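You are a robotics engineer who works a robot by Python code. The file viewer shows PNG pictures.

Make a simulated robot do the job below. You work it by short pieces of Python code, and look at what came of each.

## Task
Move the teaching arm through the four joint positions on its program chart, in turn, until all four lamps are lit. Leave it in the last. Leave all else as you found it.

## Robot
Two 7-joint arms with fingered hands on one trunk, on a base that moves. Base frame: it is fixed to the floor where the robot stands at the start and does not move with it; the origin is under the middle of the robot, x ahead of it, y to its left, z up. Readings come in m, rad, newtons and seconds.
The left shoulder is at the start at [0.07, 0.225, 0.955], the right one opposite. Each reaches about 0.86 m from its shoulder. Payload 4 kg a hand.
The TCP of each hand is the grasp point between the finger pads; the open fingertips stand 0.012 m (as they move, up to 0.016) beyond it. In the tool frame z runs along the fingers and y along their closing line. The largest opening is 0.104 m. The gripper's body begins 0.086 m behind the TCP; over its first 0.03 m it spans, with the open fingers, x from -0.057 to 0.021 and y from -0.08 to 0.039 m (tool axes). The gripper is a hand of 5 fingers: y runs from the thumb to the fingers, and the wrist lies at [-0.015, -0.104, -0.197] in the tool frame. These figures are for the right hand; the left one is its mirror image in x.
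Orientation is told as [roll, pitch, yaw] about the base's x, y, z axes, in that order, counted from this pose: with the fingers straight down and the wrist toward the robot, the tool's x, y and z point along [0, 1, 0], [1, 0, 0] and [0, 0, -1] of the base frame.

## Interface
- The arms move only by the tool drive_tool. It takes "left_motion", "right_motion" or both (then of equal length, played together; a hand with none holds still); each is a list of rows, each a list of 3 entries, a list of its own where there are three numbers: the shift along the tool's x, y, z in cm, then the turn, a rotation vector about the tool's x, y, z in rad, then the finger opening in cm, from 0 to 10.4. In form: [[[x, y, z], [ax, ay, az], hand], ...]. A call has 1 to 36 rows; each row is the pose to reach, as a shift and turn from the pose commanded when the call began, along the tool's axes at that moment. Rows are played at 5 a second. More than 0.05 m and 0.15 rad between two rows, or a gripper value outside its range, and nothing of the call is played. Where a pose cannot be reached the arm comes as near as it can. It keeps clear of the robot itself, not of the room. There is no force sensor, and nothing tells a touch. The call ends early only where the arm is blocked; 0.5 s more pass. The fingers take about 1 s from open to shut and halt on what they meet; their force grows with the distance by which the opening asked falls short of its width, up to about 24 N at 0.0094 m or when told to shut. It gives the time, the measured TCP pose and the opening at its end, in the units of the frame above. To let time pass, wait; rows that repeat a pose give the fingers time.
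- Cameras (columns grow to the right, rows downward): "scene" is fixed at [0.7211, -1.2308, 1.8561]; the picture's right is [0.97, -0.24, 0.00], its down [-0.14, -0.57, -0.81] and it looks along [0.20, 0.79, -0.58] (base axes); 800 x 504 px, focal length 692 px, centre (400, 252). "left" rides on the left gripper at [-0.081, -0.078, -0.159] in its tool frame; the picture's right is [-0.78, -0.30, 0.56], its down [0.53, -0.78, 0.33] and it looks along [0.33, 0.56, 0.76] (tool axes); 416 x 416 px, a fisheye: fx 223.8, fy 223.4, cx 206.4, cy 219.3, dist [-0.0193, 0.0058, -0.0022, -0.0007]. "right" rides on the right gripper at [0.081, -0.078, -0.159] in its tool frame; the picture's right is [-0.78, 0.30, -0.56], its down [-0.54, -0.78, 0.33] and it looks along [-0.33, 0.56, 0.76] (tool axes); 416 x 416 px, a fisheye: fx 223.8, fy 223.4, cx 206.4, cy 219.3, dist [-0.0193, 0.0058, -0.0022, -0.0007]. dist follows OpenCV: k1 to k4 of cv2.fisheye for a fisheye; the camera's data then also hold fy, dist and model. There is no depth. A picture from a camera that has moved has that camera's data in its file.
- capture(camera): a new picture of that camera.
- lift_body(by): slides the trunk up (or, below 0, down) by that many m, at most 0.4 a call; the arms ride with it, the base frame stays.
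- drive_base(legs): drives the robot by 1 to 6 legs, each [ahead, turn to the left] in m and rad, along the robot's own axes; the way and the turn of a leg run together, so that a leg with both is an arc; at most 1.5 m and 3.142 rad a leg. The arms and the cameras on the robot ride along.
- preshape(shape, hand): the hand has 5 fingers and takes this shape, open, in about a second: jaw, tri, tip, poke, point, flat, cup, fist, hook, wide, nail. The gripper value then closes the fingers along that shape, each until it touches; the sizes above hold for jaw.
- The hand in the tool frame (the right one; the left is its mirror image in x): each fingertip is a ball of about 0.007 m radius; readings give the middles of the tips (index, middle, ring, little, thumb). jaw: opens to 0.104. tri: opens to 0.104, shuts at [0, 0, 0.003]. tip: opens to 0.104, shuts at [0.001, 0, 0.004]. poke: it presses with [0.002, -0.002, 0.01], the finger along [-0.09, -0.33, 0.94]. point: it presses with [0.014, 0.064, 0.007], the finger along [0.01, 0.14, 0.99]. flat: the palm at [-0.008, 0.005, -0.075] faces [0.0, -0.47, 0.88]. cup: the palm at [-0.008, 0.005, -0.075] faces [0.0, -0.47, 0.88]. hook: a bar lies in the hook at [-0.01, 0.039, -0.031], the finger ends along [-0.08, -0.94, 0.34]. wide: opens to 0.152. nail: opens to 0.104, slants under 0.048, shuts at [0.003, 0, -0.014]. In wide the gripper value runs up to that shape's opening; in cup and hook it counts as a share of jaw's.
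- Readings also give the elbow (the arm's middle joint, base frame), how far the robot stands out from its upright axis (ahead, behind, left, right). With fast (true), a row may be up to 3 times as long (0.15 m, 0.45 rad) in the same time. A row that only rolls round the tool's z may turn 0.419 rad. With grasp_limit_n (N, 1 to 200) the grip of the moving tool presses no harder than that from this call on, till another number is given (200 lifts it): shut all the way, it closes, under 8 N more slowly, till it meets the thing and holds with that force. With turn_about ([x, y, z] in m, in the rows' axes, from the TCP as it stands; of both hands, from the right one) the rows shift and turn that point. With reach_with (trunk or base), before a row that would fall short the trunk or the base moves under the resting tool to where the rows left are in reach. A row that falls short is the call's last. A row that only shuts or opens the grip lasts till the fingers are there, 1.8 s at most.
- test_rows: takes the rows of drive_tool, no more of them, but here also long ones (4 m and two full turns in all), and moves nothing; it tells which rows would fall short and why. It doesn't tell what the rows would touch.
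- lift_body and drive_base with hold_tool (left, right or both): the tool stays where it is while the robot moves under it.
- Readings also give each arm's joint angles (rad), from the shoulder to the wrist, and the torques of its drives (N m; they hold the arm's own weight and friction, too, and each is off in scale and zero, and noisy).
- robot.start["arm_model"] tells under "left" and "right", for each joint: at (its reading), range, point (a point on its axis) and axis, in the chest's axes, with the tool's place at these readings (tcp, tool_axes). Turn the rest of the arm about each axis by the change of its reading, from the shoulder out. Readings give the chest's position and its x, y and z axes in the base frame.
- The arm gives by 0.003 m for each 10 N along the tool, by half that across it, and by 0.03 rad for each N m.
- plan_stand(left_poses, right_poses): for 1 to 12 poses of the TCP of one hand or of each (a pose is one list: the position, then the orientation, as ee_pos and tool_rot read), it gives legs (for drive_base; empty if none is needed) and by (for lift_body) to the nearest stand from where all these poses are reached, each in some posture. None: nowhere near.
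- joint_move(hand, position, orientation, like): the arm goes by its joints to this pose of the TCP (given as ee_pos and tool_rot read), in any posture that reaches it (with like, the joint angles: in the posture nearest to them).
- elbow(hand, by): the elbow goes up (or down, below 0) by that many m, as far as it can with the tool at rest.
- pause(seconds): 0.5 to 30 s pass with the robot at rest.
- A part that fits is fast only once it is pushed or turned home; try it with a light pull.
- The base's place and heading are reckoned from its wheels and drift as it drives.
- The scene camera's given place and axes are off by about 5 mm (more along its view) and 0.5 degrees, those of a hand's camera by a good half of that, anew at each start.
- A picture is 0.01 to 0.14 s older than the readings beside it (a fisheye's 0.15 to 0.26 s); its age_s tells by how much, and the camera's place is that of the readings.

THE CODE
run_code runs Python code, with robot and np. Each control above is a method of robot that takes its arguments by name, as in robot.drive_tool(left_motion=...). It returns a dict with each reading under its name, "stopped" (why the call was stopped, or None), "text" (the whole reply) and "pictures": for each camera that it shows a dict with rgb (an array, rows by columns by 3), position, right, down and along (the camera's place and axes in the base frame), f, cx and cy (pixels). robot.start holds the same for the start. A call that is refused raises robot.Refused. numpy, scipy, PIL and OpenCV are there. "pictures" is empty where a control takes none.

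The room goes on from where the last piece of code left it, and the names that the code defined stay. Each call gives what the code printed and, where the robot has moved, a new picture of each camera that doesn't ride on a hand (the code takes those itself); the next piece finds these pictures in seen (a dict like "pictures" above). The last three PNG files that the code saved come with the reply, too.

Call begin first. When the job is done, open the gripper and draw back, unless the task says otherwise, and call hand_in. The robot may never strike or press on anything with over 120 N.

Request:
begin()

```text
The code runs in /workdir/runs/start0.
clock: 0.0
left_ee_pos: [0.5169, 0.31, 1.0757]
left_tool_rot: [-0.001, -0.001, -0.001]
left_finger_gap: 0.1035
left_shape: jaw
left_fingertips: [[-0.0065, 0.0576, 0.003], [0.0111, 0.0589, 0.0035], [0.0282, 0.0596, -0.0004], [0.0429, 0.0571, -0.0195], [-0.0001, -0.0588, 0.0022]]
left_joint angles: [1.812, 0.843, -0.808, 1.583, 1.283, -2.011, 0.572]
left_joint torques: [13.49, -0.8, 3.82, -0.29, -0.32, 0.57, 0.01]
left_elbow: [0.2883, 0.4609, 1.0214]
right_ee_pos: [0.5677, -0.1759, 1.0758]
right_tool_rot: [0.0, 0.001, -0.001]
right_finger_gap: 0.1036
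right_shape: jaw
right_fingertips: [[0.007, 0.0573, 0.0028], [-0.0112, 0.0591, 0.0041], [-0.0279, 0.059, 0.0007], [-0.0437, 0.056, -0.0194], [0.0, -0.0589, 0.0023]]
right_joint angles: [1.918, 0.552, -1.038, 1.447, -1.883, 1.895, -2.368]
right_joint torques: [16.26, -0.99, 4.81, 2.72, -0.43, -0.48, 0.22]
right_elbow: [0.3382, -0.3807, 1.0631]
trunk travel left (down, up): [-0.45, 0.49]
robot x, y, heading: [-0.0035, 0.0, -0.004]
stands out: [0.643, 0.27, 0.542, 0.464]
chest position: [0.0, 0.0001, 0.9548]
chest axes: [[1.0, 0.0, -0.0002], [0.0, 1.0, -0.0001], [0.0002, 0.0001, 1.0]]
at 0 s; pictures: scene
```

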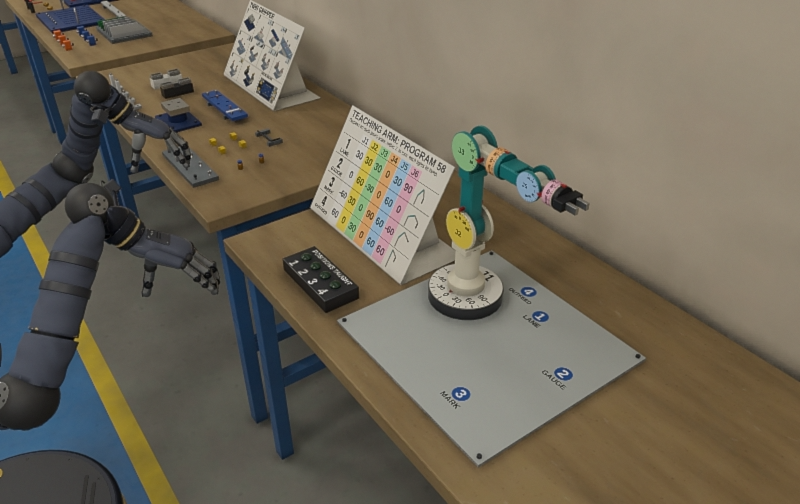

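```python
from PIL import Image
import cv2, json
print(robot.start.keys())
sc = robot.start['pictures']['scene']
print({k:v for k,v in sc.items() if k!='rgb'})
im = Image.fromarray(sc['rgb'])
im.crop((290,90,470,300)).resize((1080,1260),Image.LANCZOS).save('a.png')
im.crop((410,110,610,330)).resize((1100,1210),Image.LANCZOS).save('b.png')
r = robot.capture(camera='right'); l = robot.capture(camera='left')
Image.fromarray(np.hstack([l['pictures']['left']['rgb'], r['pictures']['right']['rgb']])).resize((1664,832),Image.LANCZOS).save('c.png')
print(r['text'])
print(robot.start['arm_model'])
```

```text
dict_keys(['stopped', 'text', 'clock', 'left_ee_pos', 'left_tool_rot', 'left_finger_gap', 'left_shape', 'left_fingertips', 'left_joint angles', 'left_joint torques', 'left_elbow', 'right_ee_pos', 'right_tool_rot', 'right_finger_gap', 'right_shape', 'right_fingertips', 'right_joint angles', 'right_joint torques', 'right_elbow', 'trunk travel left (down, up)', 'robot x, y, heading', 'stands out', 'chest position', 'chest axes', 'pictures', 'arm_model'])
{'position': array([ 0.7211, -1.2308,  1.8561]), 'right': array([ 0.9701, -0.2427,  0.    ]), 'down': array([-0.1415, -0.5654, -0.8126]), 'along': array([ 0.1972,  0.7883, -0.5829]), 'f': 692.4, 'cx': 400.0, 'cy': 252.0, 'age_s': 0.052}
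taken
{'left': {'at': [1.81095, 0.84282, -0.80809, 1.58371, 1.28282, -2.0101, 0.57282], 'range': [[-1.15192, 2.96706], [-0.40143, 2.56563], [-2.56563, 2.56563], [0.03491, 2.51327], [-2.86234, 2.86234], [-2.00713, 2.00713], [-3.00197, 3.00197]], 'point': [[0.0698, 0.1549, 0.0001], [0.0698, 0.2249, 0.0001], [0.1338, 0.2988, 0.0158], [0.2903, 0.4617, 0.0684], [0.3381, 0.4278, 0.1508], [0.4122, 0.3244, 0.3189], [0.4453, 0.3244, 0.275]], 'axis': [[0.0, -1.0, -0.0001], [-0.238, -0.0001, 0.9713], [-0.6462, -0.7466, -0.1584], [0.673, -0.4596, -0.5795], [-0.3515, 0.4906, -0.7973], [-0.4328, -0.8404, -0.3263], [-0.6019, -0.0001, 0.7986]], 'slides': [False, False, False, False, False, False, False], 'tcp': [0.5167, 0.3094, 0.1217], 'tool_axes': [[-0.0001, 1.0, 0.0001], [1.0, 0.0001, 0.0001], [0.0001, 0.0001, -1.0]]}, 'right': {'at': [1.91812, 0.5524, -1.03777, 1.44601, -1.88373, 1.89525, -2.36806], 'range': [[-1.15192, 2.96706], [-0.40143, 2.56563], [-2.56563, 2.56563], [0.03491, 2.51327], [-2.86234, 2.86234], [-2.00713, 2.00713], [-3.00197, 3.00197]], 'point': [[0.0698, -0.1551, 0.0001], [0.0698, -0.2251, 0.0001], [0.1491, -0.277, 0.0288], [0.339, -0.3835, 0.1084], [0.3889, -0.3301, 0.1783], [0.4626, -0.1905, 0.318], [0.4957, -0.1905, 0.2741]], 'axis': [[0.0, -1.0, -0.0001], [0.3406, 0.0001, -0.9402], [0.8004, -0.5247, 0.2899], [-0.544, -0.4326, 0.719], [0.3494, 0.6622, 0.6628], [-0.5583, 0.7153, -0.4203], [0.6018, 0.0004, -0.7987]], 'slides': [False, False, False, False, False, False, False], 'tcp': [0.567, -0.1754, 0.1208], 'tool_axes': [[-0.0005, 1.0, 0.0001], [1.0, 0.0005, -0.0001], [-0.0001, 0.0001, -1.0]]}}
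at 0 s; pictures: a.png, b.png, c.png
```

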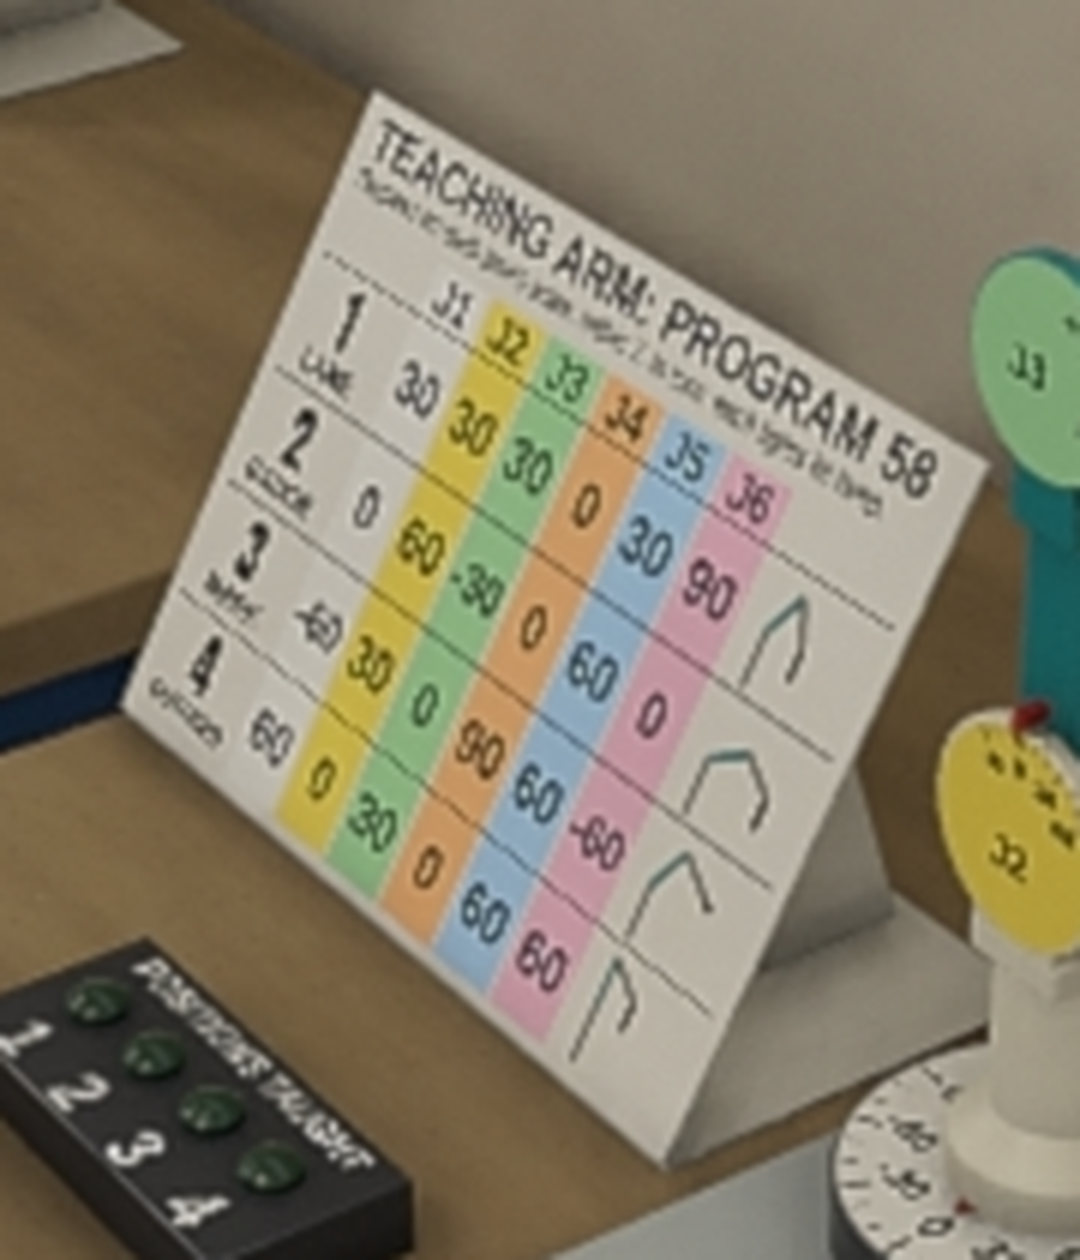

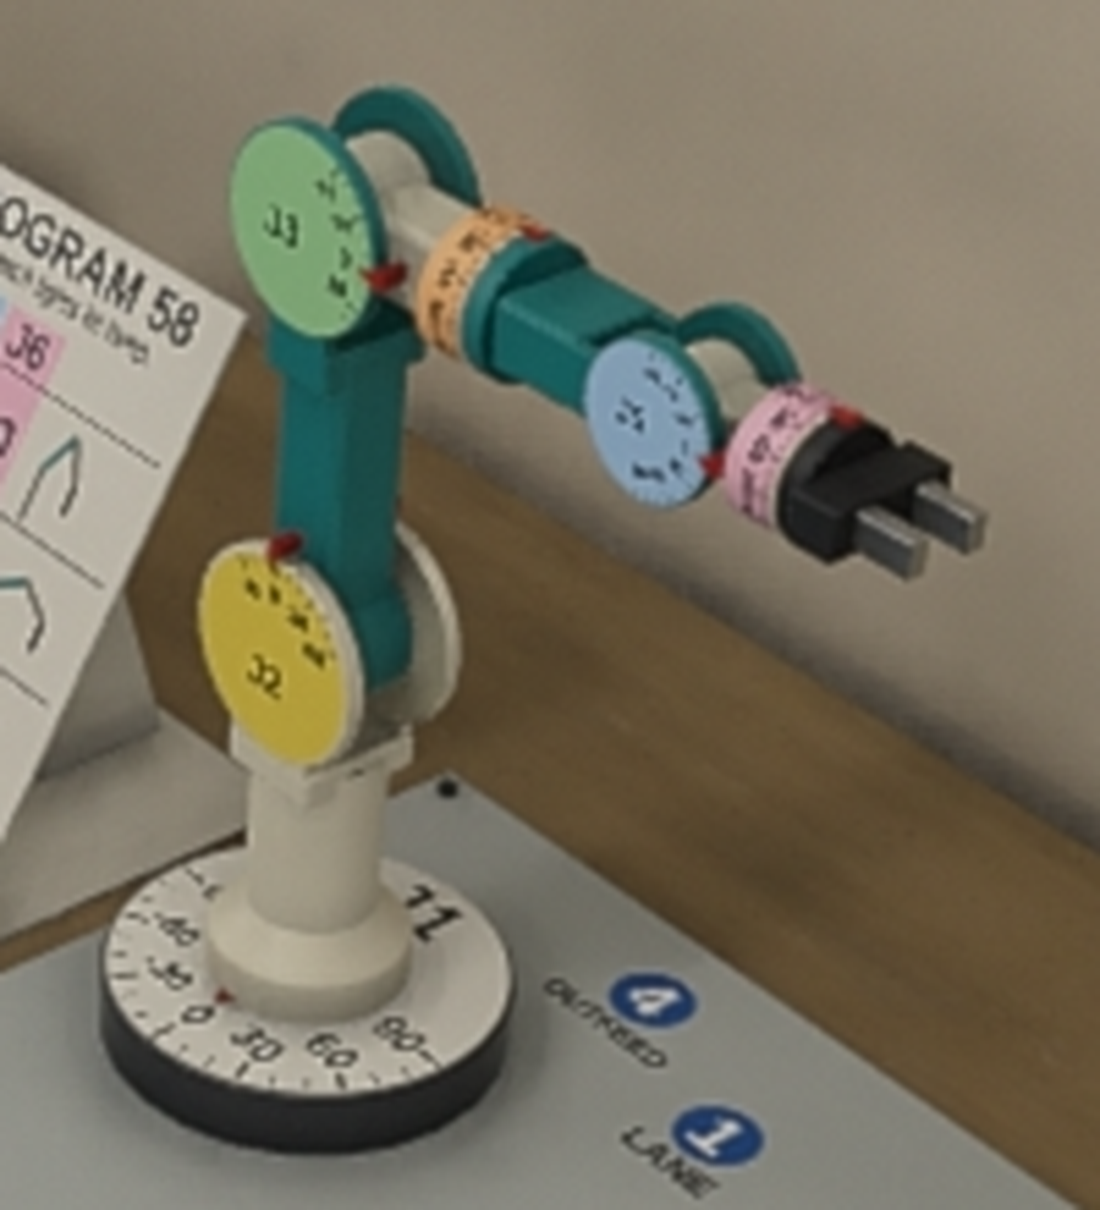

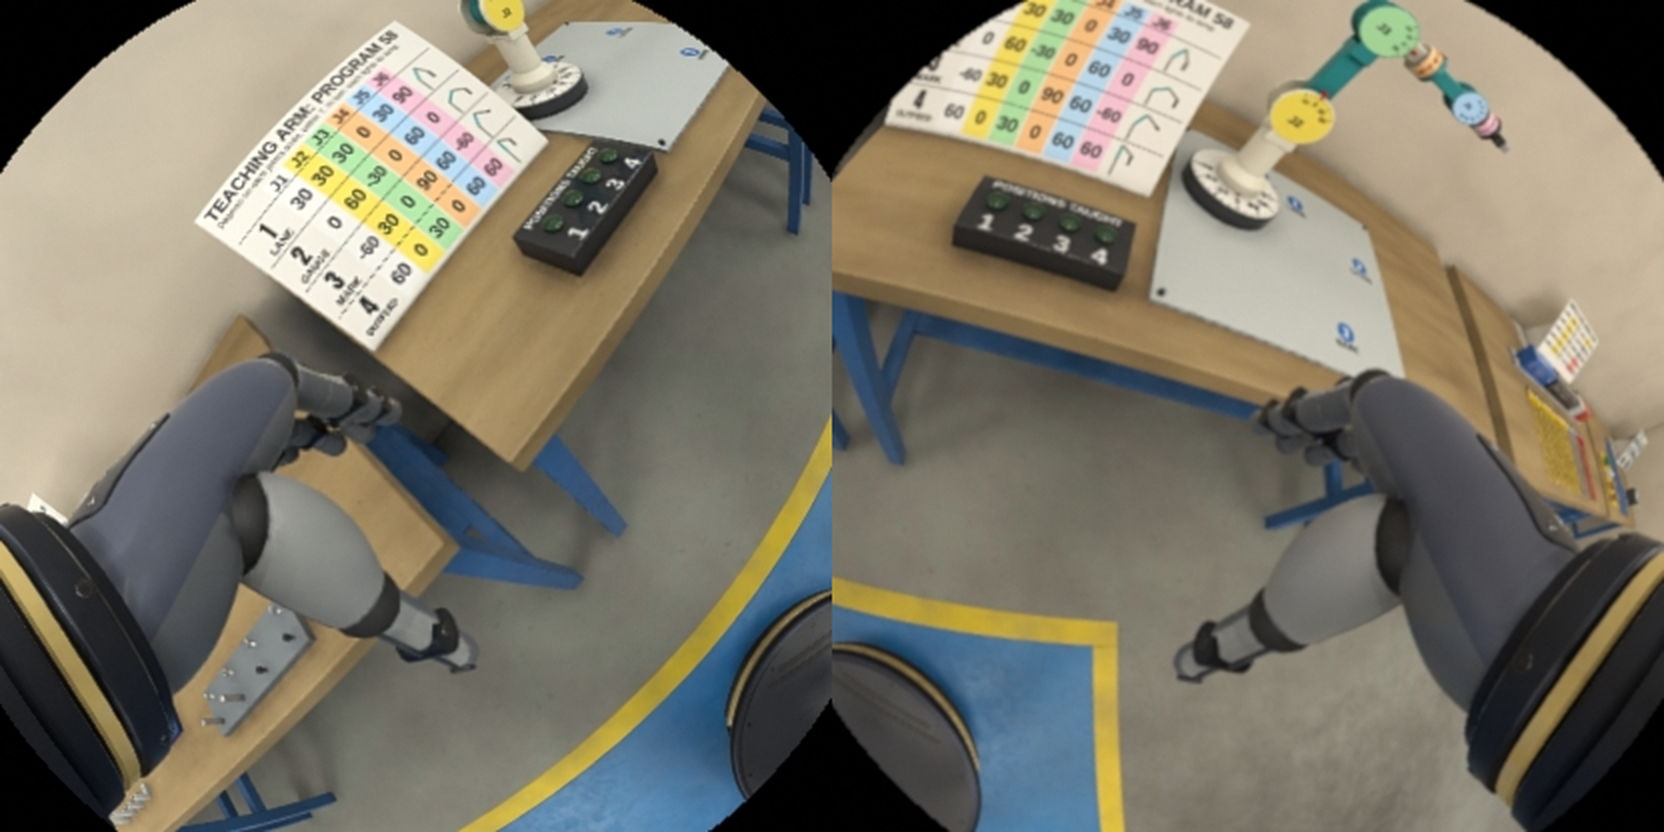

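```python
from scipy.spatial.transform import Rotation as Rot
from scipy.optimize import least_squares
L0=l['pictures']['left']; R0=r['pictures']['right']; S0=sc
print({k:v for k,v in R0.items() if k!='rgb'})
print({k:v for k,v in L0.items() if k!='rgb'})
def camR(c): return np.array([c['right'],c['down'],c['along']],float)
def proj(c,P):
    P=np.atleast_2d(np.array(P,float)); q=(P-np.array(c['position']))@camR(c).T
    if 'dist' in c and c['dist'] is not None:
        rr=np.hypot(q[:,0],q[:,1]); th=np.arctan2(rr,q[:,2]); k=c['dist']
        td=th*(1+k[0]*th**2+k[1]*th**4+k[2]*th**6+k[3]*th**8)
        s=td/np.maximum(rr,1e-12)
        return np.c_[c['cx']+c['f']*q[:,0]*s, c['cy']+c.get('fy',c['f'])*q[:,1]*s]
    return np.c_[c['cx']+c['f']*q[:,0]/q[:,2], c['cy']+c['f']*q[:,1]/q[:,2]]
def ray(c,uv):
    x=(uv[0]-c['cx'])/c['f']; y=(uv[1]-c['cy'])/c.get('fy',c['f'])
    if 'dist' in c and c['dist'] is not None:
        td=np.hypot(x,y); th=td; k=c['dist']
        for i in range(20): th=td/(1+k[0]*th**2+k[1]*th**4+k[2]*th**6+k[3]*th**8)
        d=np.array([x/td*np.sin(th),y/td*np.sin(th),np.cos(th)])
    else: d=np.array([x,y,1.]); d/=np.linalg.norm(d)
    return np.array(c['position'],float), d@camR(c)
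def tri(obs):
    A=np.zeros((3,3)); b=np.zeros(3)
    for c,uv in obs:
        p,d=ray(c,uv); M=np.eye(3)-np.outer(d,d); A+=M; b+=M@p
    X=np.linalg.solve(A,b)
    return X,[np.round(proj(c,X)[0]-uv,1) for c,uv in obs]
def onz(c,uv,z):
    p,d=ray(c,uv); return p+d*(z-p[2])/d[2]
def crop(c,box,s,name=None,grid=0):
    im=Image.fromarray(c['rgb'] if isinstance(c,dict) else c).crop(box); im=im.resize((int(im.width*s),int(im.height*s)),Image.BICUBIC)
    if grid:
        from PIL import ImageDraw
        d=ImageDraw.Draw(im)
        for x in range((box[0]//grid+1)*grid,box[2],grid):
            X=(x-box[0]+.5)*s; d.line([(X,0),(X,10)],fill=(255,0,0)); d.text((X+2,10),str(x),fill=(255,0,0))
        for y in range((box[1]//grid+1)*grid,box[3],grid):
            Y=(y-box[1]+.5)*s; d.line([(0,Y),(10,Y)],fill=(255,0,0)); d.text((12,Y-5),str(y),fill=(255,0,0))
    if name: im.save(name)
    return im
crop(L0,(80,0,380,200),4,'a.png',20)
crop(R0,(140,0,370,200),5,'b.png',20)
```

```text
{'position': array([ 0.4885, -0.0951,  1.2354]), 'right': array([ 0.297 , -0.7767,  0.5555]), 'down': array([-0.7768, -0.5348, -0.3323]), 'along': array([ 0.5552, -0.3328, -0.7622]), 'f': 223.8, 'cx': 206.4, 'cy': 219.3, 'fy': 223.4, 'dist': array([-0.0193,  0.0058, -0.0022, -0.0007]), 'model': 'fisheye', 'age_s': 0.25}
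{'position': array([0.4388, 0.2291, 1.2355]), 'right': array([-0.2969, -0.7759, -0.5568]), 'down': array([-0.7761,  0.5357, -0.3328]), 'along': array([ 0.5563,  0.3333, -0.7612]), 'f': 223.8, 'cx': 206.4, 'cy': 219.3, 'fy': 223.4, 'dist': array([-0.0193,  0.0058, -0.0022, -0.0007]), 'model': 'fisheye', 'age_s': 0.18}
at 0 s; pictures: a.png, b.png
```

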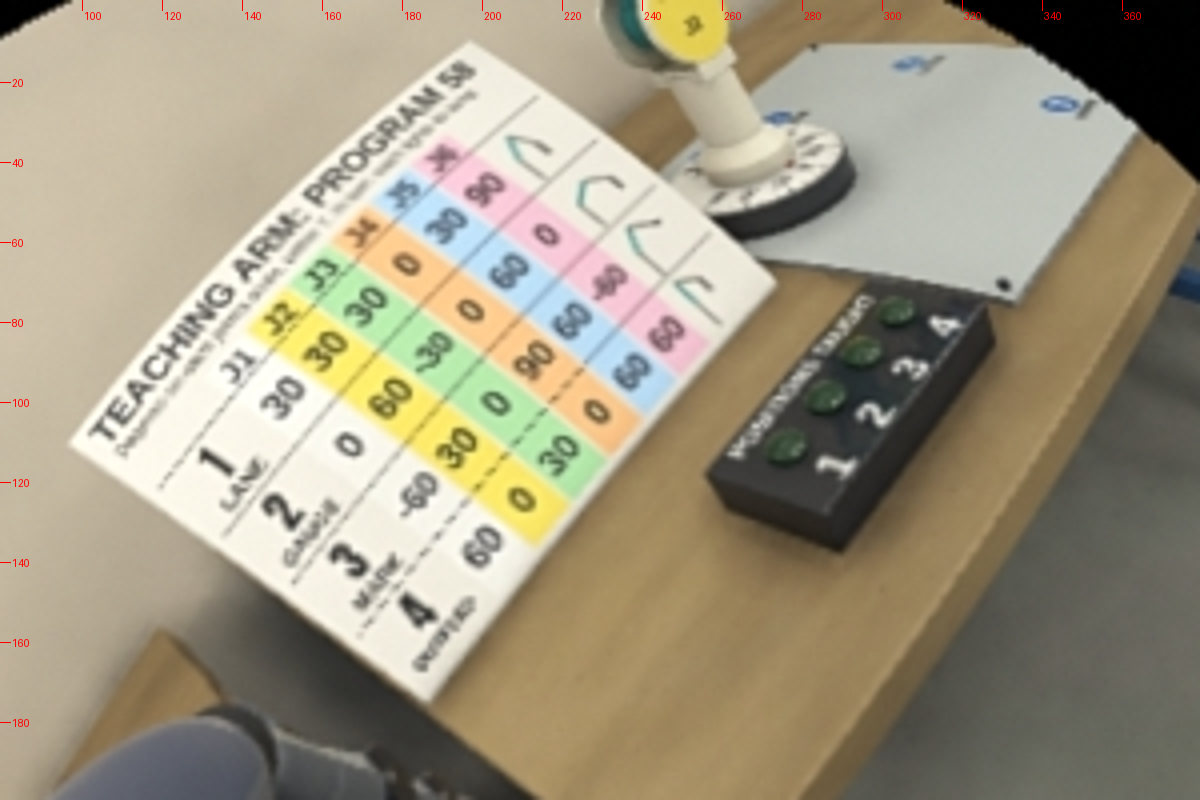

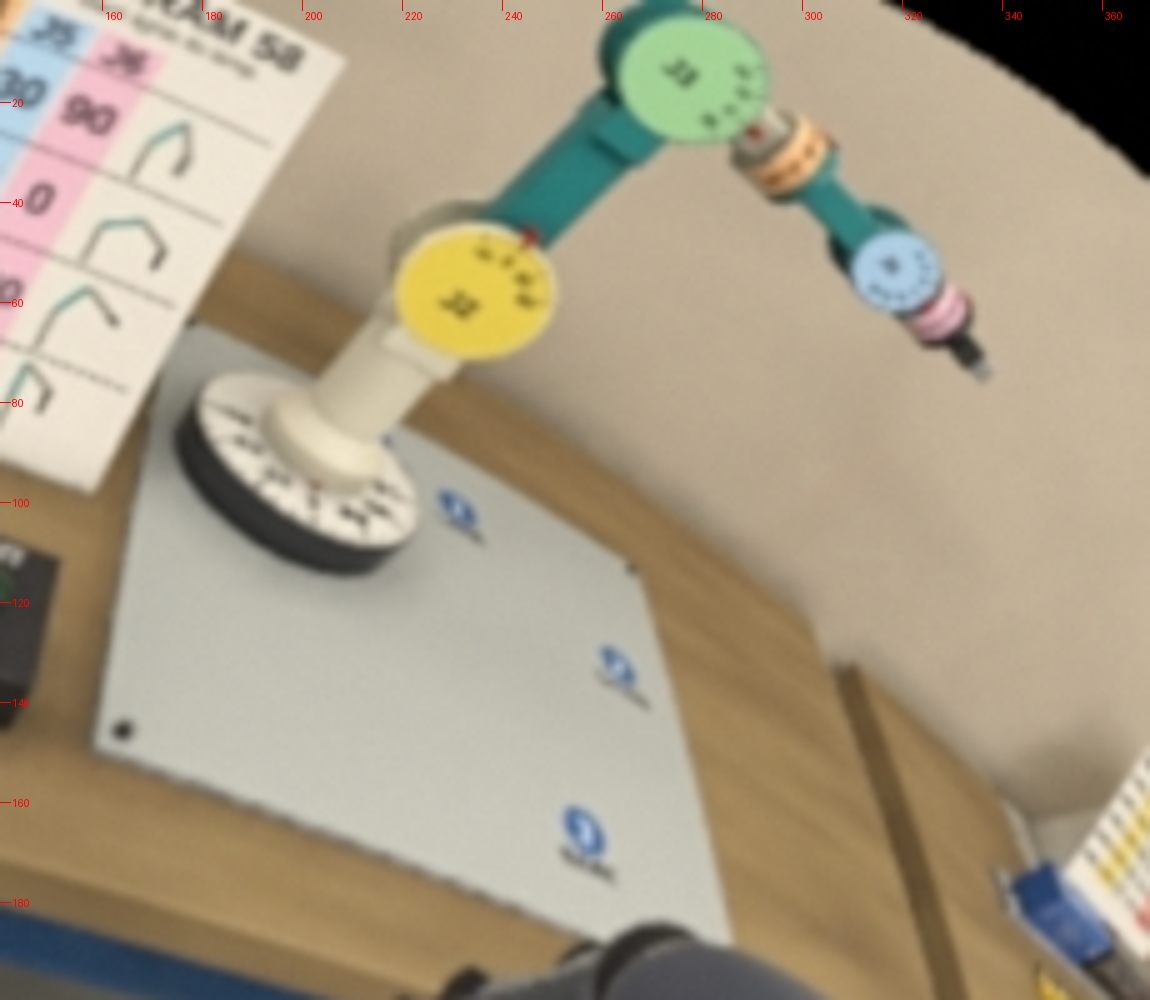

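```python
def px(box,s,X,Y): return np.array([box[0]+X/s-.5, box[1]+Y/s-.5])
bR=(140,0);bL=(80,0); bS=(410,110)
pts={
 'screw_nl':[(S0,(344.5,320)),(R0,px(bR,5,122,731)),(L0,px(bL,4,1003,285))],
 'screw_fr':[(S0,(638,356)),(R0,px(bR,5,632,568)),(L0,px(bL,4,814,47))],
 'screw_fl':[(S0,px(bS,5.5,447,789)),(R0,px(bR,5,191,322))],
 'm3':[(S0,(460.5,394)),(R0,px(bR,5,585,831)),(L0,px(bL,4,1060,104))],
 'm2':[(S0,(563,374)),(R0,px(bR,5,617,665)),(L0,px(bL,4,908,65))],
 'm1':[(S0,px(bS,5.5,717,1135)),(R0,px(bR,5,457,508)),(L0,px(bL,4,779,118))],
 'J2':[(S0,px(bS,5.5,273,655)),(R0,px(bR,5,474,293))],
 'J3':[(S0,px(bS,5.5,300,231)),(R0,px(bR,5,693,79))],
 'J5':[(S0,px(bS,5.5,645,424)),(R0,px(bR,5,895,272))],
 'tipnear':[(S0,px(bS,5.5,915,560)),(R0,px(bR,5,985,375))],
 'ptr1':[(S0,px(bS,5.5,225,996)),(R0,px(bR,5,316,488))],
 'ptr2':[(S0,px(bS,5.5,283,548)),(R0,px(bR,5,528,240))],
 'chartTR':[(S0,px((290,90),6,990,465)),(R0,px(bR,5,346,60)),(L0,px(bL,4,470,41))],
 'chartBR':[(S0,px((290,90),6,668,1166)),(R0,px(bR,5,94,492)),(L0,px(bL,4,777,283))],
 'chartTL':[(S0,px((290,90),6,375,90)),(L0,px(bL,4,68,443))],
 'chartBL':[(S0,px((290,90),6,121,705)),(L0,px(bL,4,428,703))],
}
P={}
for k,o in pts.items():
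    X,e=tri(o); P[k]=X; print(k,X.round(4),e)
for nm,uv in dict(screw_nr=(479,456),m4=(528,291.5),tcorner=(224,240),tedge=(440,497),basec=(466,289)).items():
    print(nm,onz(S0,uv,P['m3'][2]))
```

```text
screw_nl [ 0.8803 -0.0925  0.855 ] [array([-0.3, -0.5]), array([ 1.9, -1.4]), array([1., 2.])]
screw_fr [ 1.4447 -0.3497  0.8591] [array([ 0.3, -1.7]), array([ 0.8, -0.2]), array([0.7, 1. ])]
screw_fl [1.2792 0.0699 0.8518] [array([ 0. , -0.2]), array([-0.1,  0.2])]
m3 [ 1.06   -0.3601  0.856 ] [array([ 0.3, -0.8]), array([ 0.9, -0.8]), array([1. , 1.2])]
m2 [ 1.2764 -0.3566  0.8548] [array([ 0.5, -1.4]), array([ 0.7, -0.6]), array([1.1, 1.1])]
m1 [ 1.2991 -0.1842  0.8571] [array([-0.3, -0.9]), array([ 1.5, -0.4]), array([0.6, 1.4])]
J2 [ 1.1371 -0.082   1.046 ] [array([ 0. , -0.4]), array([-0.1,  0.3])]
J3 [ 1.1373 -0.082   1.2283] [array([-0.1, -0.9]), array([-0.2,  0.6])]
J5 [ 1.203  -0.2407  1.2285] [array([-0.1, -0.4]), array([-0.1,  0.2])]
tipnear [ 1.2511 -0.3393  1.229 ] [array([-0. , -0.4]), array([-0.1,  0.2])]
ptr1 [ 1.1226 -0.0888  0.8846] [array([-0.1,  0.4]), array([-0. , -0.2])]
ptr2 [ 1.1383 -0.0826  1.0933] [array([-0. ,  0.1]), array([-0. , -0.1])]
chartTR [1.1699 0.0662 1.115 ] [array([-0.4, -2.3]), array([ 1.4, -0.1]), array([1.4, 1.6])]
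chartBR [1.0332 0.0092 0.8497] [array([-0.1, -1. ]), array([ 1.5, -0.8]), array([1.1, 1.7])]
chartTL [1.0126 0.4565 1.1168] [array([-0.3, -2.7]), array([2.5, 0.5])]
chartBL [0.8754 0.4032 0.8495] [array([ 0.6, -1.4]), array([1.5, 0.7])]
screw_nr [ 1.04485333 -0.50832835  0.85597862]
m4 [ 1.30672581 -0.10047539  0.85597862]
tcorner [0.63857527 0.28092541 0.85597862]
tedge [ 0.95454599 -0.57102767  0.85597862]
basec [ 1.17157575 -0.05721826  0.85597862]
at 0 s; pictures: none, as the robot has not moved
```

```python
st=robot.lift_body(by=0.32); print(st['text'])
a=np.array([0.929,0.370]); lft=np.array([-0.370,0.929]); C=np.array([1.17,-0.069])
g=C-0.85*a-0.15*lft; print(g)
h=np.arctan2(g[1],g[0])
st=robot.drive_base(legs=[[0,h+0.004],[float(np.linalg.norm(g)),0],[0,np.radians(21.7)-h]]); print(st['text'])
r = robot.capture(camera='right'); l = robot.capture(camera='left')
Image.fromarray(np.hstack([l['pictures']['left']['rgb'], r['pictures']['right']['rgb']])).resize((1664,832),Image.LANCZOS).save('c.png')
```

```text
clock: 4.5
left_ee_pos: [0.5176, 0.3095, 1.3961]
left_tool_rot: [-0.001, 0.001, -0.001]
left_finger_gap: 0.1035
left_shape: jaw
left_fingertips: [[-0.0065, 0.0576, 0.003], [0.0111, 0.0589, 0.0035], [0.0282, 0.0596, -0.0004], [0.0429, 0.0571, -0.0195], [-0.0001, -0.0588, 0.0022]]
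left_joint angles: [1.805, 0.841, -0.801, 1.585, 1.278, -2.014, 0.571]
left_joint torques: [13.83, -1.21, 3.73, -0.61, -0.31, 0.47, -0.02]
left_elbow: [0.2892, 0.4634, 1.3445]
right_ee_pos: [0.568, -0.1763, 1.394]
right_tool_rot: [0.0, 0.003, -0.001]
right_finger_gap: 0.1036
right_shape: jaw
right_fingertips: [[0.007, 0.0573, 0.0028], [-0.0112, 0.0591, 0.0041], [-0.0279, 0.059, 0.0007], [-0.0437, 0.056, -0.0194], [0.0, -0.0589, 0.0023]]
right_joint angles: [1.916, 0.552, -1.038, 1.447, -1.885, 1.894, -2.368]
right_joint torques: [16.33, -1.36, 4.64, 1.91, -0.39, -0.34, 0.17]
right_elbow: [0.3398, -0.3818, 1.3824]
trunk travel left (down, up): [-0.77, 0.17]
robot x, y, heading: [-0.0035, 0.0, -0.004]
stands out: [0.644, 0.27, 0.541, 0.464]
chest position: [0.0012, 0.0003, 1.275]
chest axes: [[1.0, 0.0, -0.0004], [0.0, 1.0, 0.0], [0.0004, 0.0, 1.0]]
[ 0.43585 -0.52285]
clock: 13.9
left_ee_pos: [0.8136, -0.045, 1.3964]
left_tool_rot: [-0.002, 0.001, 0.376]
left_finger_gap: 0.1035
left_shape: jaw
left_fingertips: [[-0.0065, 0.0576, 0.003], [0.0111, 0.0589, 0.0035], [0.0282, 0.0596, -0.0004], [0.0429, 0.0571, -0.0195], [-0.0001, -0.0588, 0.0022]]
left_joint angles: [1.805, 0.841, -0.799, 1.585, 1.278, -2.014, 0.571]
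left_joint torques: [13.7, -1.13, 3.53, -0.39, -0.37, 0.46, -0.06]
left_elbow: [0.5491, 0.0132, 1.342]
right_ee_pos: [1.0401, -0.4774, 1.3965]
right_tool_rot: [0.0, 0.001, 0.379]
right_finger_gap: 0.1036
right_shape: jaw
right_fingertips: [[0.007, 0.0573, 0.0028], [-0.0112, 0.0591, 0.0041], [-0.0279, 0.059, 0.0007], [-0.0437, 0.056, -0.0194], [0.0, -0.0589, 0.0023]]
right_joint angles: [1.918, 0.553, -1.04, 1.445, -1.883, 1.894, -2.368]
right_joint torques: [15.23, -1.2, 4.6, 2.5, -0.43, -0.53, 0.21]
right_elbow: [0.9028, -0.7526, 1.385]
trunk travel left (down, up): [-0.77, 0.17]
robot x, y, heading: [0.4445, -0.524, 0.376]
stands out: [0.644, 0.27, 0.541, 0.465]
chest position: [0.4462, -0.5226, 1.2753]
chest axes: [[0.9296, 0.3686, -0.0003], [-0.3686, 0.9296, 0.0005], [0.0004, -0.0003, 1.0]]
at 14 s; pictures: scene, c.png
```

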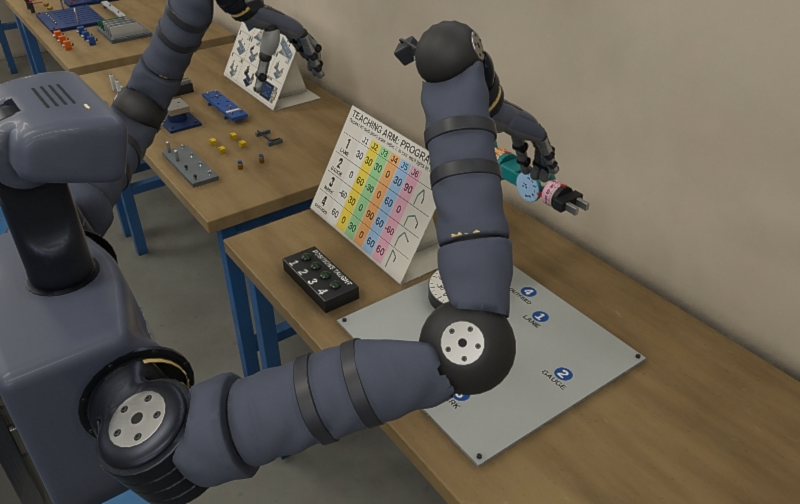

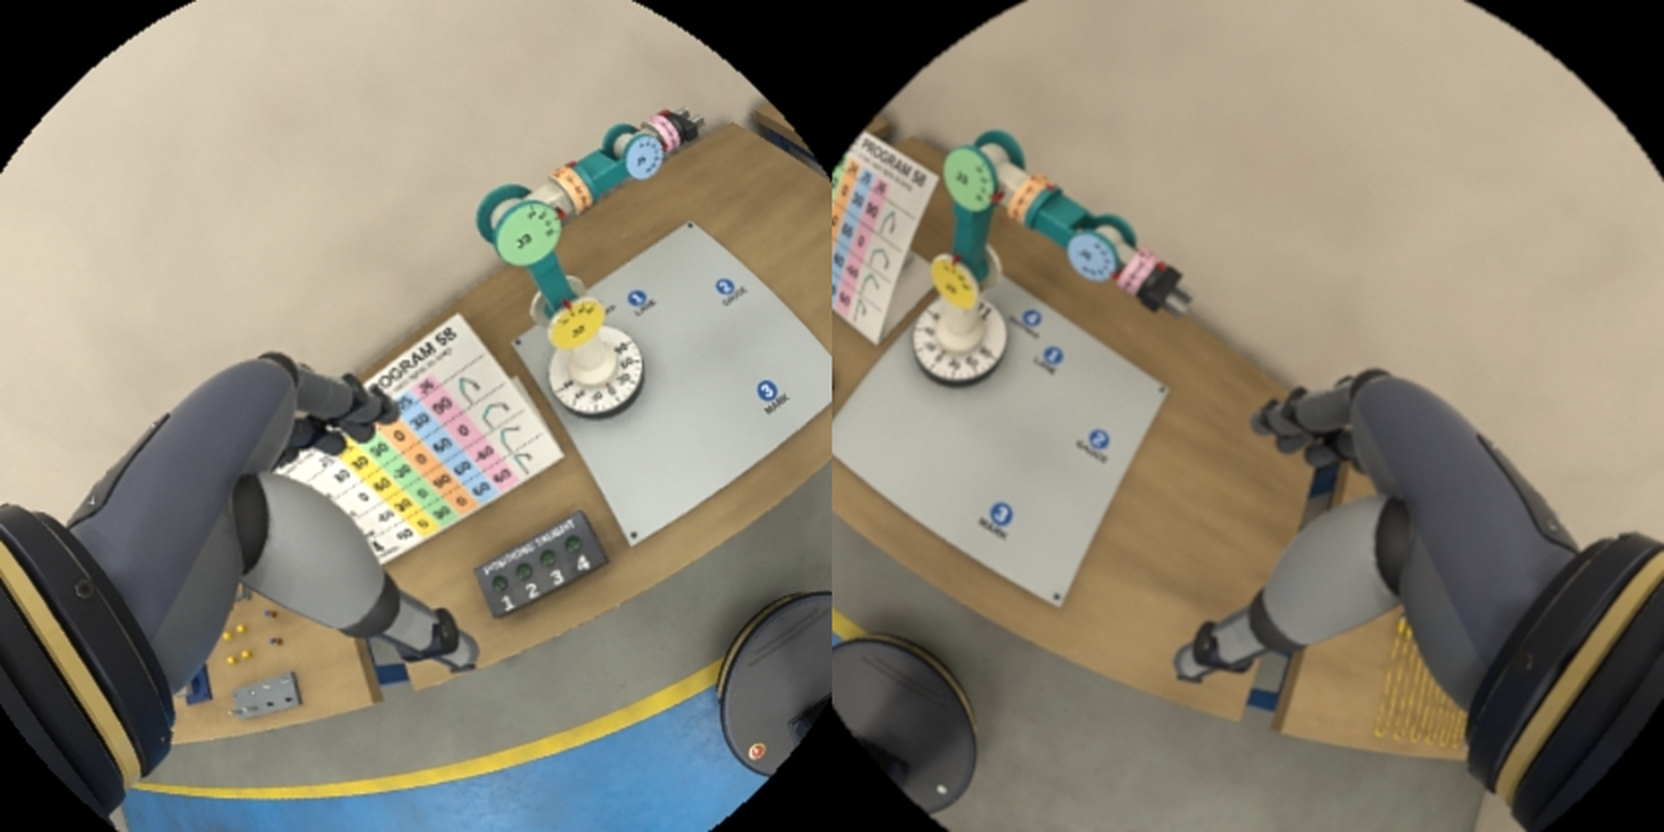

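```python
RT0=np.array([[0,1,0],[1,0,0],[0,0,-1]],float).T
def rpy2R(rpy): return Rot.from_euler('xyz',rpy).as_matrix()@RT0
def R2rpy(R): return Rot.from_matrix(R@RT0.T).as_euler('xyz')
def pose(st,h): return np.array(st[h+'_ee_pos'],float), rpy2R(st[h+'_tool_rot'])
AM=robot.start['arm_model']
def rotv(ax,an):
    ax=np.asarray(ax,float); ax=ax/np.linalg.norm(ax); K=np.array([[0,-ax[2],ax[1]],[ax[2],0,-ax[0]],[-ax[1],ax[0],0]])
    return np.eye(3)+np.sin(an)*K+(1-np.cos(an))*K@K
def afk(h,q,full=False):
    m=AM[h]; R=np.eye(3); t=np.zeros(3); pts=[]; axs=[]
    for i in range(7):
        p=np.array(m['point'][i]); a_=np.array(m['axis'][i])
        pts.append(R@p+t); axs.append(R@a_)
        Ri=rotv(a_,q[i]-m['at'][i]); t=R@(p-Ri@p)+t; R=R@Ri
    P_=R@np.array(m['tcp'])+t; Rr=R@np.array(m['tool_axes']).T
    return (P_,Rr,np.array(pts),np.array(axs)) if full else (P_,Rr)
for h in ['left','right']:
    p,Rr=afk(h,st[h+'_joint angles']); Rc=np.array(st['chest axes']).T
    print(Rc@p+st['chest position'], st[h+'_ee_pos'], R2rpy(Rc@Rr))
    p,Rr,pp,ax=afk(h,np.zeros(7),True); print(p.round(3),Rr.round(2),pp.round(3),ax.round(2))
L1=l['pictures']['left']; R1=r['pictures']['right']
crop(L1,(220,40,420,280),5,'a.png',20)
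crop(R1,(0,50,200,310),5,'b.png',20)
```

```text
[ 0.81232761 -0.04433478  1.39674861] [0.8136, -0.045, 1.3964] [ 4.42872912e-04 -3.26383476e-04  3.77327820e-01]
[ 0.035  0.21  -0.86 ] [[ 0.   0.8 -0.6]
 [ 1.   0.   0. ]
 [ 0.  -0.6 -0.8]] [[ 0.07   0.155  0.   ]
 [ 0.07   0.225  0.   ]
 [ 0.07   0.225 -0.099]
 [ 0.09   0.225 -0.33 ]
 [ 0.07   0.225 -0.429]
 [ 0.07   0.225 -0.64 ]
 [ 0.07   0.225 -0.695]] [[ 0. -1. -0.]
 [ 1. -0.  0.]
 [-0. -0.  1.]
 [-0. -1. -0.]
 [-0. -0.  1.]
 [-0. -1. -0.]
 [-0. -0.  1.]]
[ 1.03849777 -0.47679866  1.39519421] [1.0401, -0.4774, 1.3965] [0.00052185 0.00169656 0.37702199]
[ 0.035 -0.21  -0.86 ] [[-0.   0.8 -0.6]
 [ 1.   0.  -0. ]
 [ 0.  -0.6 -0.8]] [[ 0.07  -0.155  0.   ]
 [ 0.07  -0.225  0.   ]
 [ 0.07  -0.225 -0.099]
 [ 0.09  -0.225 -0.33 ]
 [ 0.07  -0.225 -0.429]
 [ 0.07  -0.225 -0.64 ]
 [ 0.07  -0.225 -0.695]] [[ 0. -1. -0.]
 [-1.  0. -0.]
 [ 0.  0. -1.]
 [ 0. -1. -0.]
 [ 0.  0. -1.]
 [ 0. -1. -0.]
 [ 0.  0. -1.]]
at 14 s; pictures: a.png, b.png
```

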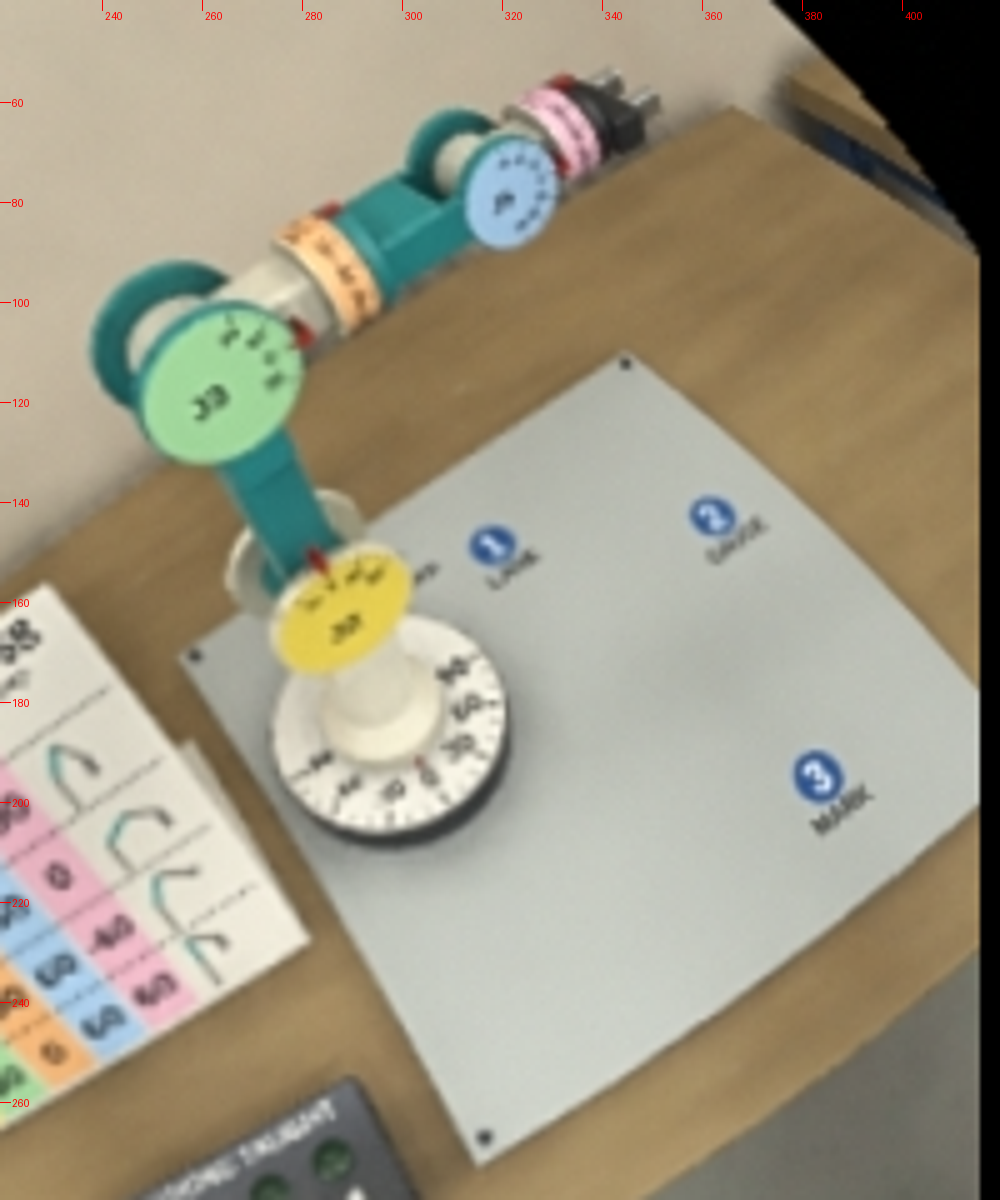

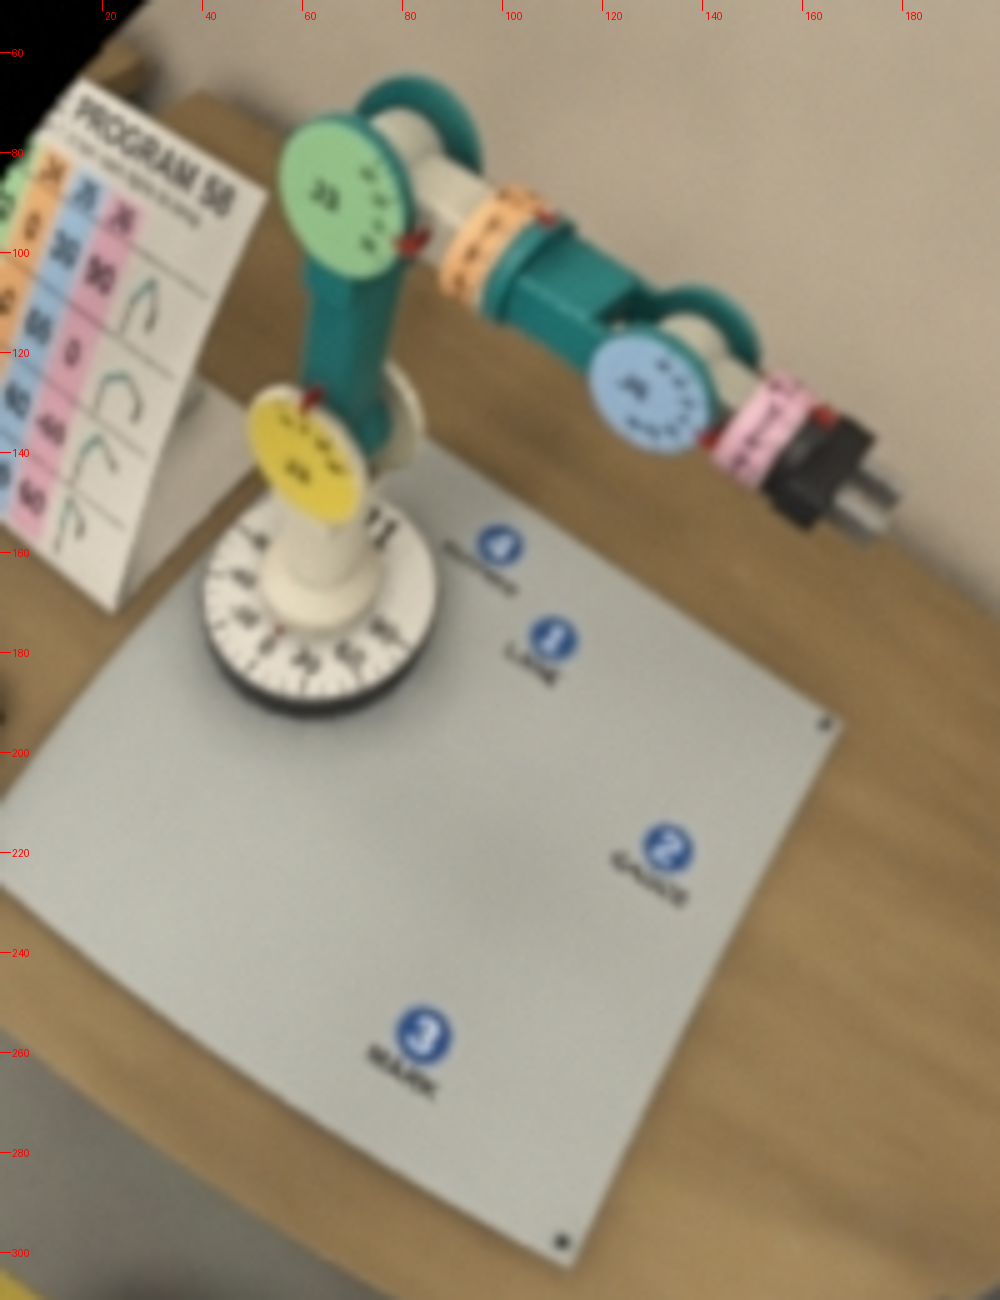

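```python
bL=(220,40); bR=(0,50)
pts1={
 'screw_nl':[(L1,px(bL,5,485,1138))],
 'screw_fr':[(L1,px(bL,5,626,363)),(R1,px(bR,5,825,723))],
 'screw_fl':[(L1,px(bL,5,195,656))],
 'screw_nr':[(R1,px(bR,5,562,1241))],
 'm3':[(L1,px(bL,5,818,776)),(R1,px(bR,5,423,1036))],
 'm2':[(L1,px(bL,5,712,517)),(R1,px(bR,5,668,848))],
 'm1':[(L1,px(bL,5,493,546)),(R1,px(bR,5,554,639))],
 'm4':[(R1,px(bR,5,500,546))],
 'J2':[(L1,px(bL,5,343,613)),(R1,px(bR,5,305,455))],
 'J3':[(L1,px(bL,5,222,387)),(R1,px(bR,5,342,199))],
 'J5':[(L1,px(bL,5,511,195)),(R1,px(bR,5,650,393))],
 'base':[(L1,px(bL,5,388,722)),(R1,px(bR,5,320,590))],
 'ptr4':[(L1,px(bL,5,327,210)),(R1,px(bR,5,545,217))],
 'ptr6':[(L1,px(bL,5,560,80)),(R1,px(bR,5,822,415))],
 'ptr5':[(L1,px(bL,5,562,166)),(R1,px(bR,5,712,440))],
 'ptr3':[(L1,px(bL,5,298,333)),(R1,px(bR,5,410,243))],
}
P1={}
for k,o in pts1.items():
    if len(o)>1:
        X,e=tri(o); P1[k]=X; print(k,X.round(4),e, P.get(k,np.zeros(3)).round(4))
    else: P1[k]=onz(o[0][0],o[0][1],0.856); print(k,P1[k].round(4))
```

```text
screw_nl [ 0.8804 -0.0803  0.856 ]
screw_fr [ 1.4393 -0.343   0.8601] [array([1.1, 1. ]), array([ 0.6, -1.4])] [ 1.4447 -0.3497  0.8591]
screw_fl [1.2851 0.0804 0.856 ]
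screw_nr [ 1.0373 -0.5061  0.856 ]
m3 [ 1.0563 -0.3527  0.8565] [array([1.4, 1.3]), array([ 0.6, -2. ])] [ 1.06   -0.3601  0.856 ]
m2 [ 1.2734 -0.3508  0.8533] [array([1.2, 1.1]), array([ 0.6, -1.7])] [ 1.2764 -0.3566  0.8548]
m1 [ 1.2989 -0.1765  0.8542] [array([1.3, 1.2]), array([ 0.6, -1.7])] [ 1.2991 -0.1842  0.8571]
m4 [ 1.2995 -0.0947  0.856 ]
J2 [ 1.1358 -0.0762  1.0497] [array([1.4, 1.3]), array([ 0.8, -1.8])] [ 1.1371 -0.082   1.046 ]
J3 [ 1.1365 -0.0771  1.2311] [array([2. , 1.9]), array([ 1.2, -2.5])] [ 1.1373 -0.082   1.2283]
J5 [ 1.204  -0.2349  1.2297] [array([1.6, 1.6]), array([ 1.2, -2.2])] [ 1.203  -0.2407  1.2285]
base [ 1.1602 -0.0667  0.8795] [array([1.4, 1.3]), array([ 0.7, -1.8])] [0. 0. 0.]
ptr4 [ 1.193  -0.1505  1.2597] [array([2. , 1.9]), array([ 1.4, -2.6])] [0. 0. 0.]
ptr6 [ 1.2466 -0.2859  1.2553] [array([1.8, 1.9]), array([ 1.5, -2.6])] [0. 0. 0.]
ptr5 [ 1.2146 -0.2661  1.2298] [array([1.7, 1.7]), array([ 1.3, -2.4])] [0. 0. 0.]
ptr3 [ 1.1525 -0.1166  1.2312] [array([2.2, 2.1]), array([ 1.4, -2.8])] [0. 0. 0.]
at 14 s; pictures: none, as the robot has not moved
```

```python
import time
RF0=np.array([[0,-1,0],[1,0,0],[0,0,1]],float).T
TA=dict(zs=1.048,L1=0.182,L2=0.172)
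Rx=lambda t:rotv([1,0,0],t); Ry=lambda t:rotv([0,1,0],t); Rz=lambda t:rotv([0,0,1],t)
def tfk(qd):
    q=np.radians(qd); R1_=Rz(q[0])@RF0; S=np.array([0,0,TA['zs']]); R2_=R1_@Ry(q[1]); E=S+R2_[:,2]*TA['L1']
    R3_=R2_@Ry(q[2]); W=E+R3_[:,0]*TA['L2']; R4_=R3_@Rx(q[3]); R5_=R4_@Ry(q[4]); R6_=R5_@Rx(q[5])
    return {0:(np.zeros(3),RF0),1:(S,R1_),2:(S,R2_),3:(E,R3_),4:(W,R4_),5:(W,R5_),6:(W,R6_)}
QS=[np.array(x,float) for x in [(0,0,0,0,0,0),(30,30,30,0,30,90),(0,60,-30,0,60,0),(-60,30,0,90,60,-60),(60,0,30,0,60,60)]]
RNG={h:np.array(AM[h]['range']) for h in AM}
def aik(h,p,R,q0,it=60,wn=0.3):
    q=np.array(q0,float); lo,hi=RNG[h][:,0]+0.03,RNG[h][:,1]-0.03; mid=(lo+hi)/2
    for k in range(it):
        P_,Rr,pp,ax=afk(h,q,True)
        e=np.r_[p-P_,0.3*Rot.from_matrix(R@Rr.T).as_rotvec()]
        if np.linalg.norm(e)<5e-4 and k>3: break
        J=np.vstack([np.cross(ax,P_-pp).T,0.3*ax.T])
        Ji=J.T@np.linalg.inv(J@J.T+1e-4*np.eye(6))
        u=(q-mid)/((hi-lo)/2); dq=Ji@e
        if k<it-10: dq=dq+(np.eye(7)-Ji@J)@(-wn*u**5)
        dq*=min(1,0.4/max(1e-9,np.abs(dq).max())); q=np.clip(q+dq,lo,hi)
    return q,np.linalg.norm(e)
def seeds(h,n,rs=np.random.RandomState(0)):
    lo,hi=RNG[h][:,0],RNG[h][:,1]
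    out=[]
    for i in range(n):
        q=lo+(hi-lo)*(0.15+0.7*rs.rand(7)); q[0]=rs.uniform(0.3,1.8); q[1]=rs.uniform(0,1); q[2]=rs.uniform(-1,0.5); out.append(q)
    return out
def follow(h,poses,stand,n=6):
    # stand: X,Y,z,heading in the bench frame
    Rc=Rz(stand[3]); c=np.array(stand[:3]); best=None
    for s in seeds(h,n):
        q=s; worst=0; qs=[]
        for i,(p,R) in enumerate(poses):
            q,e=aik(h,Rc.T@(p-c),Rc.T@R,q,it=50 if i==0 else 25); worst=max(worst,e); qs.append(q)
            if worst>0.003: break
        if worst<=0.003:
            qs=np.array(qs); m=np.minimum(qs-RNG[h][:,0],RNG[h][:,1]-qs).min()
            if best is None or m>best[0]: best=(m,qs)
    return best
def wgrasp(q,piv,flip=False):
    W,R4_=tfk(q)[4]
    G=np.array([[-1,0,0],[0,1,0],[0,0,-1]],float).T
    if flip: G=G@Rz(np.pi)
    return W,R4_@Ry(np.radians(piv))@G
def path(qa,qb,n): return [qa+(qb-qa)*s for s in np.linspace(0,1,n)]
t0=time.time()
for stand in [(-0.62,-0.3,1.25,0),(-0.55,-0.3,1.25,0),(-0.55,-0.2,1.3,0),(-0.55,-0.4,1.3,0)]:
  for h in ['left','right']:
    res=[]
    for i in range(4):
        b=follow(h,[wgrasp(q,-10) for q in path(QS[i],QS[i+1],8)],stand,4)
        res.append(None if b is None else round(b[0],2))
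    print(stand,h,res)
print(time.time()-t0)
```

```text
(-0.62, -0.3, 1.25, 0) left [None, None, np.float64(0.05), None]
(-0.62, -0.3, 1.25, 0) right [None, None, None, None]
(-0.55, -0.3, 1.25, 0) left [np.float64(0.13), np.float64(0.13), None, None]
(-0.55, -0.3, 1.25, 0) right [np.float64(0.23), np.float64(0.43), None, None]
(-0.55, -0.2, 1.3, 0) left [None, None, np.float64(0.03), np.float64(0.05)]
(-0.55, -0.2, 1.3, 0) right [np.float64(0.23), np.float64(0.53), None, None]
(-0.55, -0.4, 1.3, 0) left [np.float64(0.19), np.float64(0.07), None, np.float64(0.1)]
(-0.55, -0.4, 1.3, 0) right [None, np.float64(0.08), None, None]
6.388963937759399
at 14 s; pictures: none, as the robot has not moved
```

```python
t0=time.time()
for stand in [(-0.55,-0.3,1.15,0),(-0.55,-0.3,1.35,0),(-0.55,-0.45,1.25,0.3),(-0.55,-0.15,1.25,0)]:
 for h in ['left','right']:
  for flip in [False,True]:
   for piv in [0,35,70]:
    res=[]
    for i in range(4):
        b=follow(h,[wgrasp(q,piv,flip) for q in path(QS[i],QS[i+1],7)],stand,4)
        res.append(None if b is None else float(round(b[0],2)))
    if any(x is not None for x in res): print(stand,h,flip,piv,res)
print(time.time()-t0)
```

```text
(-0.55, -0.3, 1.15, 0) left False 0 [0.07, None, None, None]
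(-0.55, -0.3, 1.15, 0) right False 0 [0.22, 0.46, None, None]
(-0.55, -0.3, 1.15, 0) right False 35 [0.32, 0.35, None, None]
(-0.55, -0.3, 1.15, 0) right False 70 [0.33, 0.26, 0.18, None]
(-0.55, -0.3, 1.35, 0) left False 0 [None, None, 0.07, None]
(-0.55, -0.3, 1.35, 0) right False 0 [0.24, 0.3, None, None]
(-0.55, -0.3, 1.35, 0) right False 70 [None, None, 0.04, None]
(-0.55, -0.45, 1.25, 0.3) left False 0 [None, None, 0.03, None]
(-0.55, -0.45, 1.25, 0.3) left False 35 [None, None, 0.03, None]
(-0.55, -0.45, 1.25, 0.3) left False 70 [None, None, 0.08, None]
(-0.55, -0.45, 1.25, 0.3) right False 0 [0.19, 0.54, None, None]
(-0.55, -0.45, 1.25, 0.3) right False 35 [0.48, 0.3, None, None]
(-0.55, -0.15, 1.25, 0) right False 0 [0.27, 0.51, None, None]
(-0.55, -0.15, 1.25, 0) right False 35 [0.32, 0.39, None, None]
(-0.55, -0.15, 1.25, 0) right False 70 [0.09, 0.09, None, None]
24.07084608078003
at 14 s; pictures: none, as the robot has not moved
```

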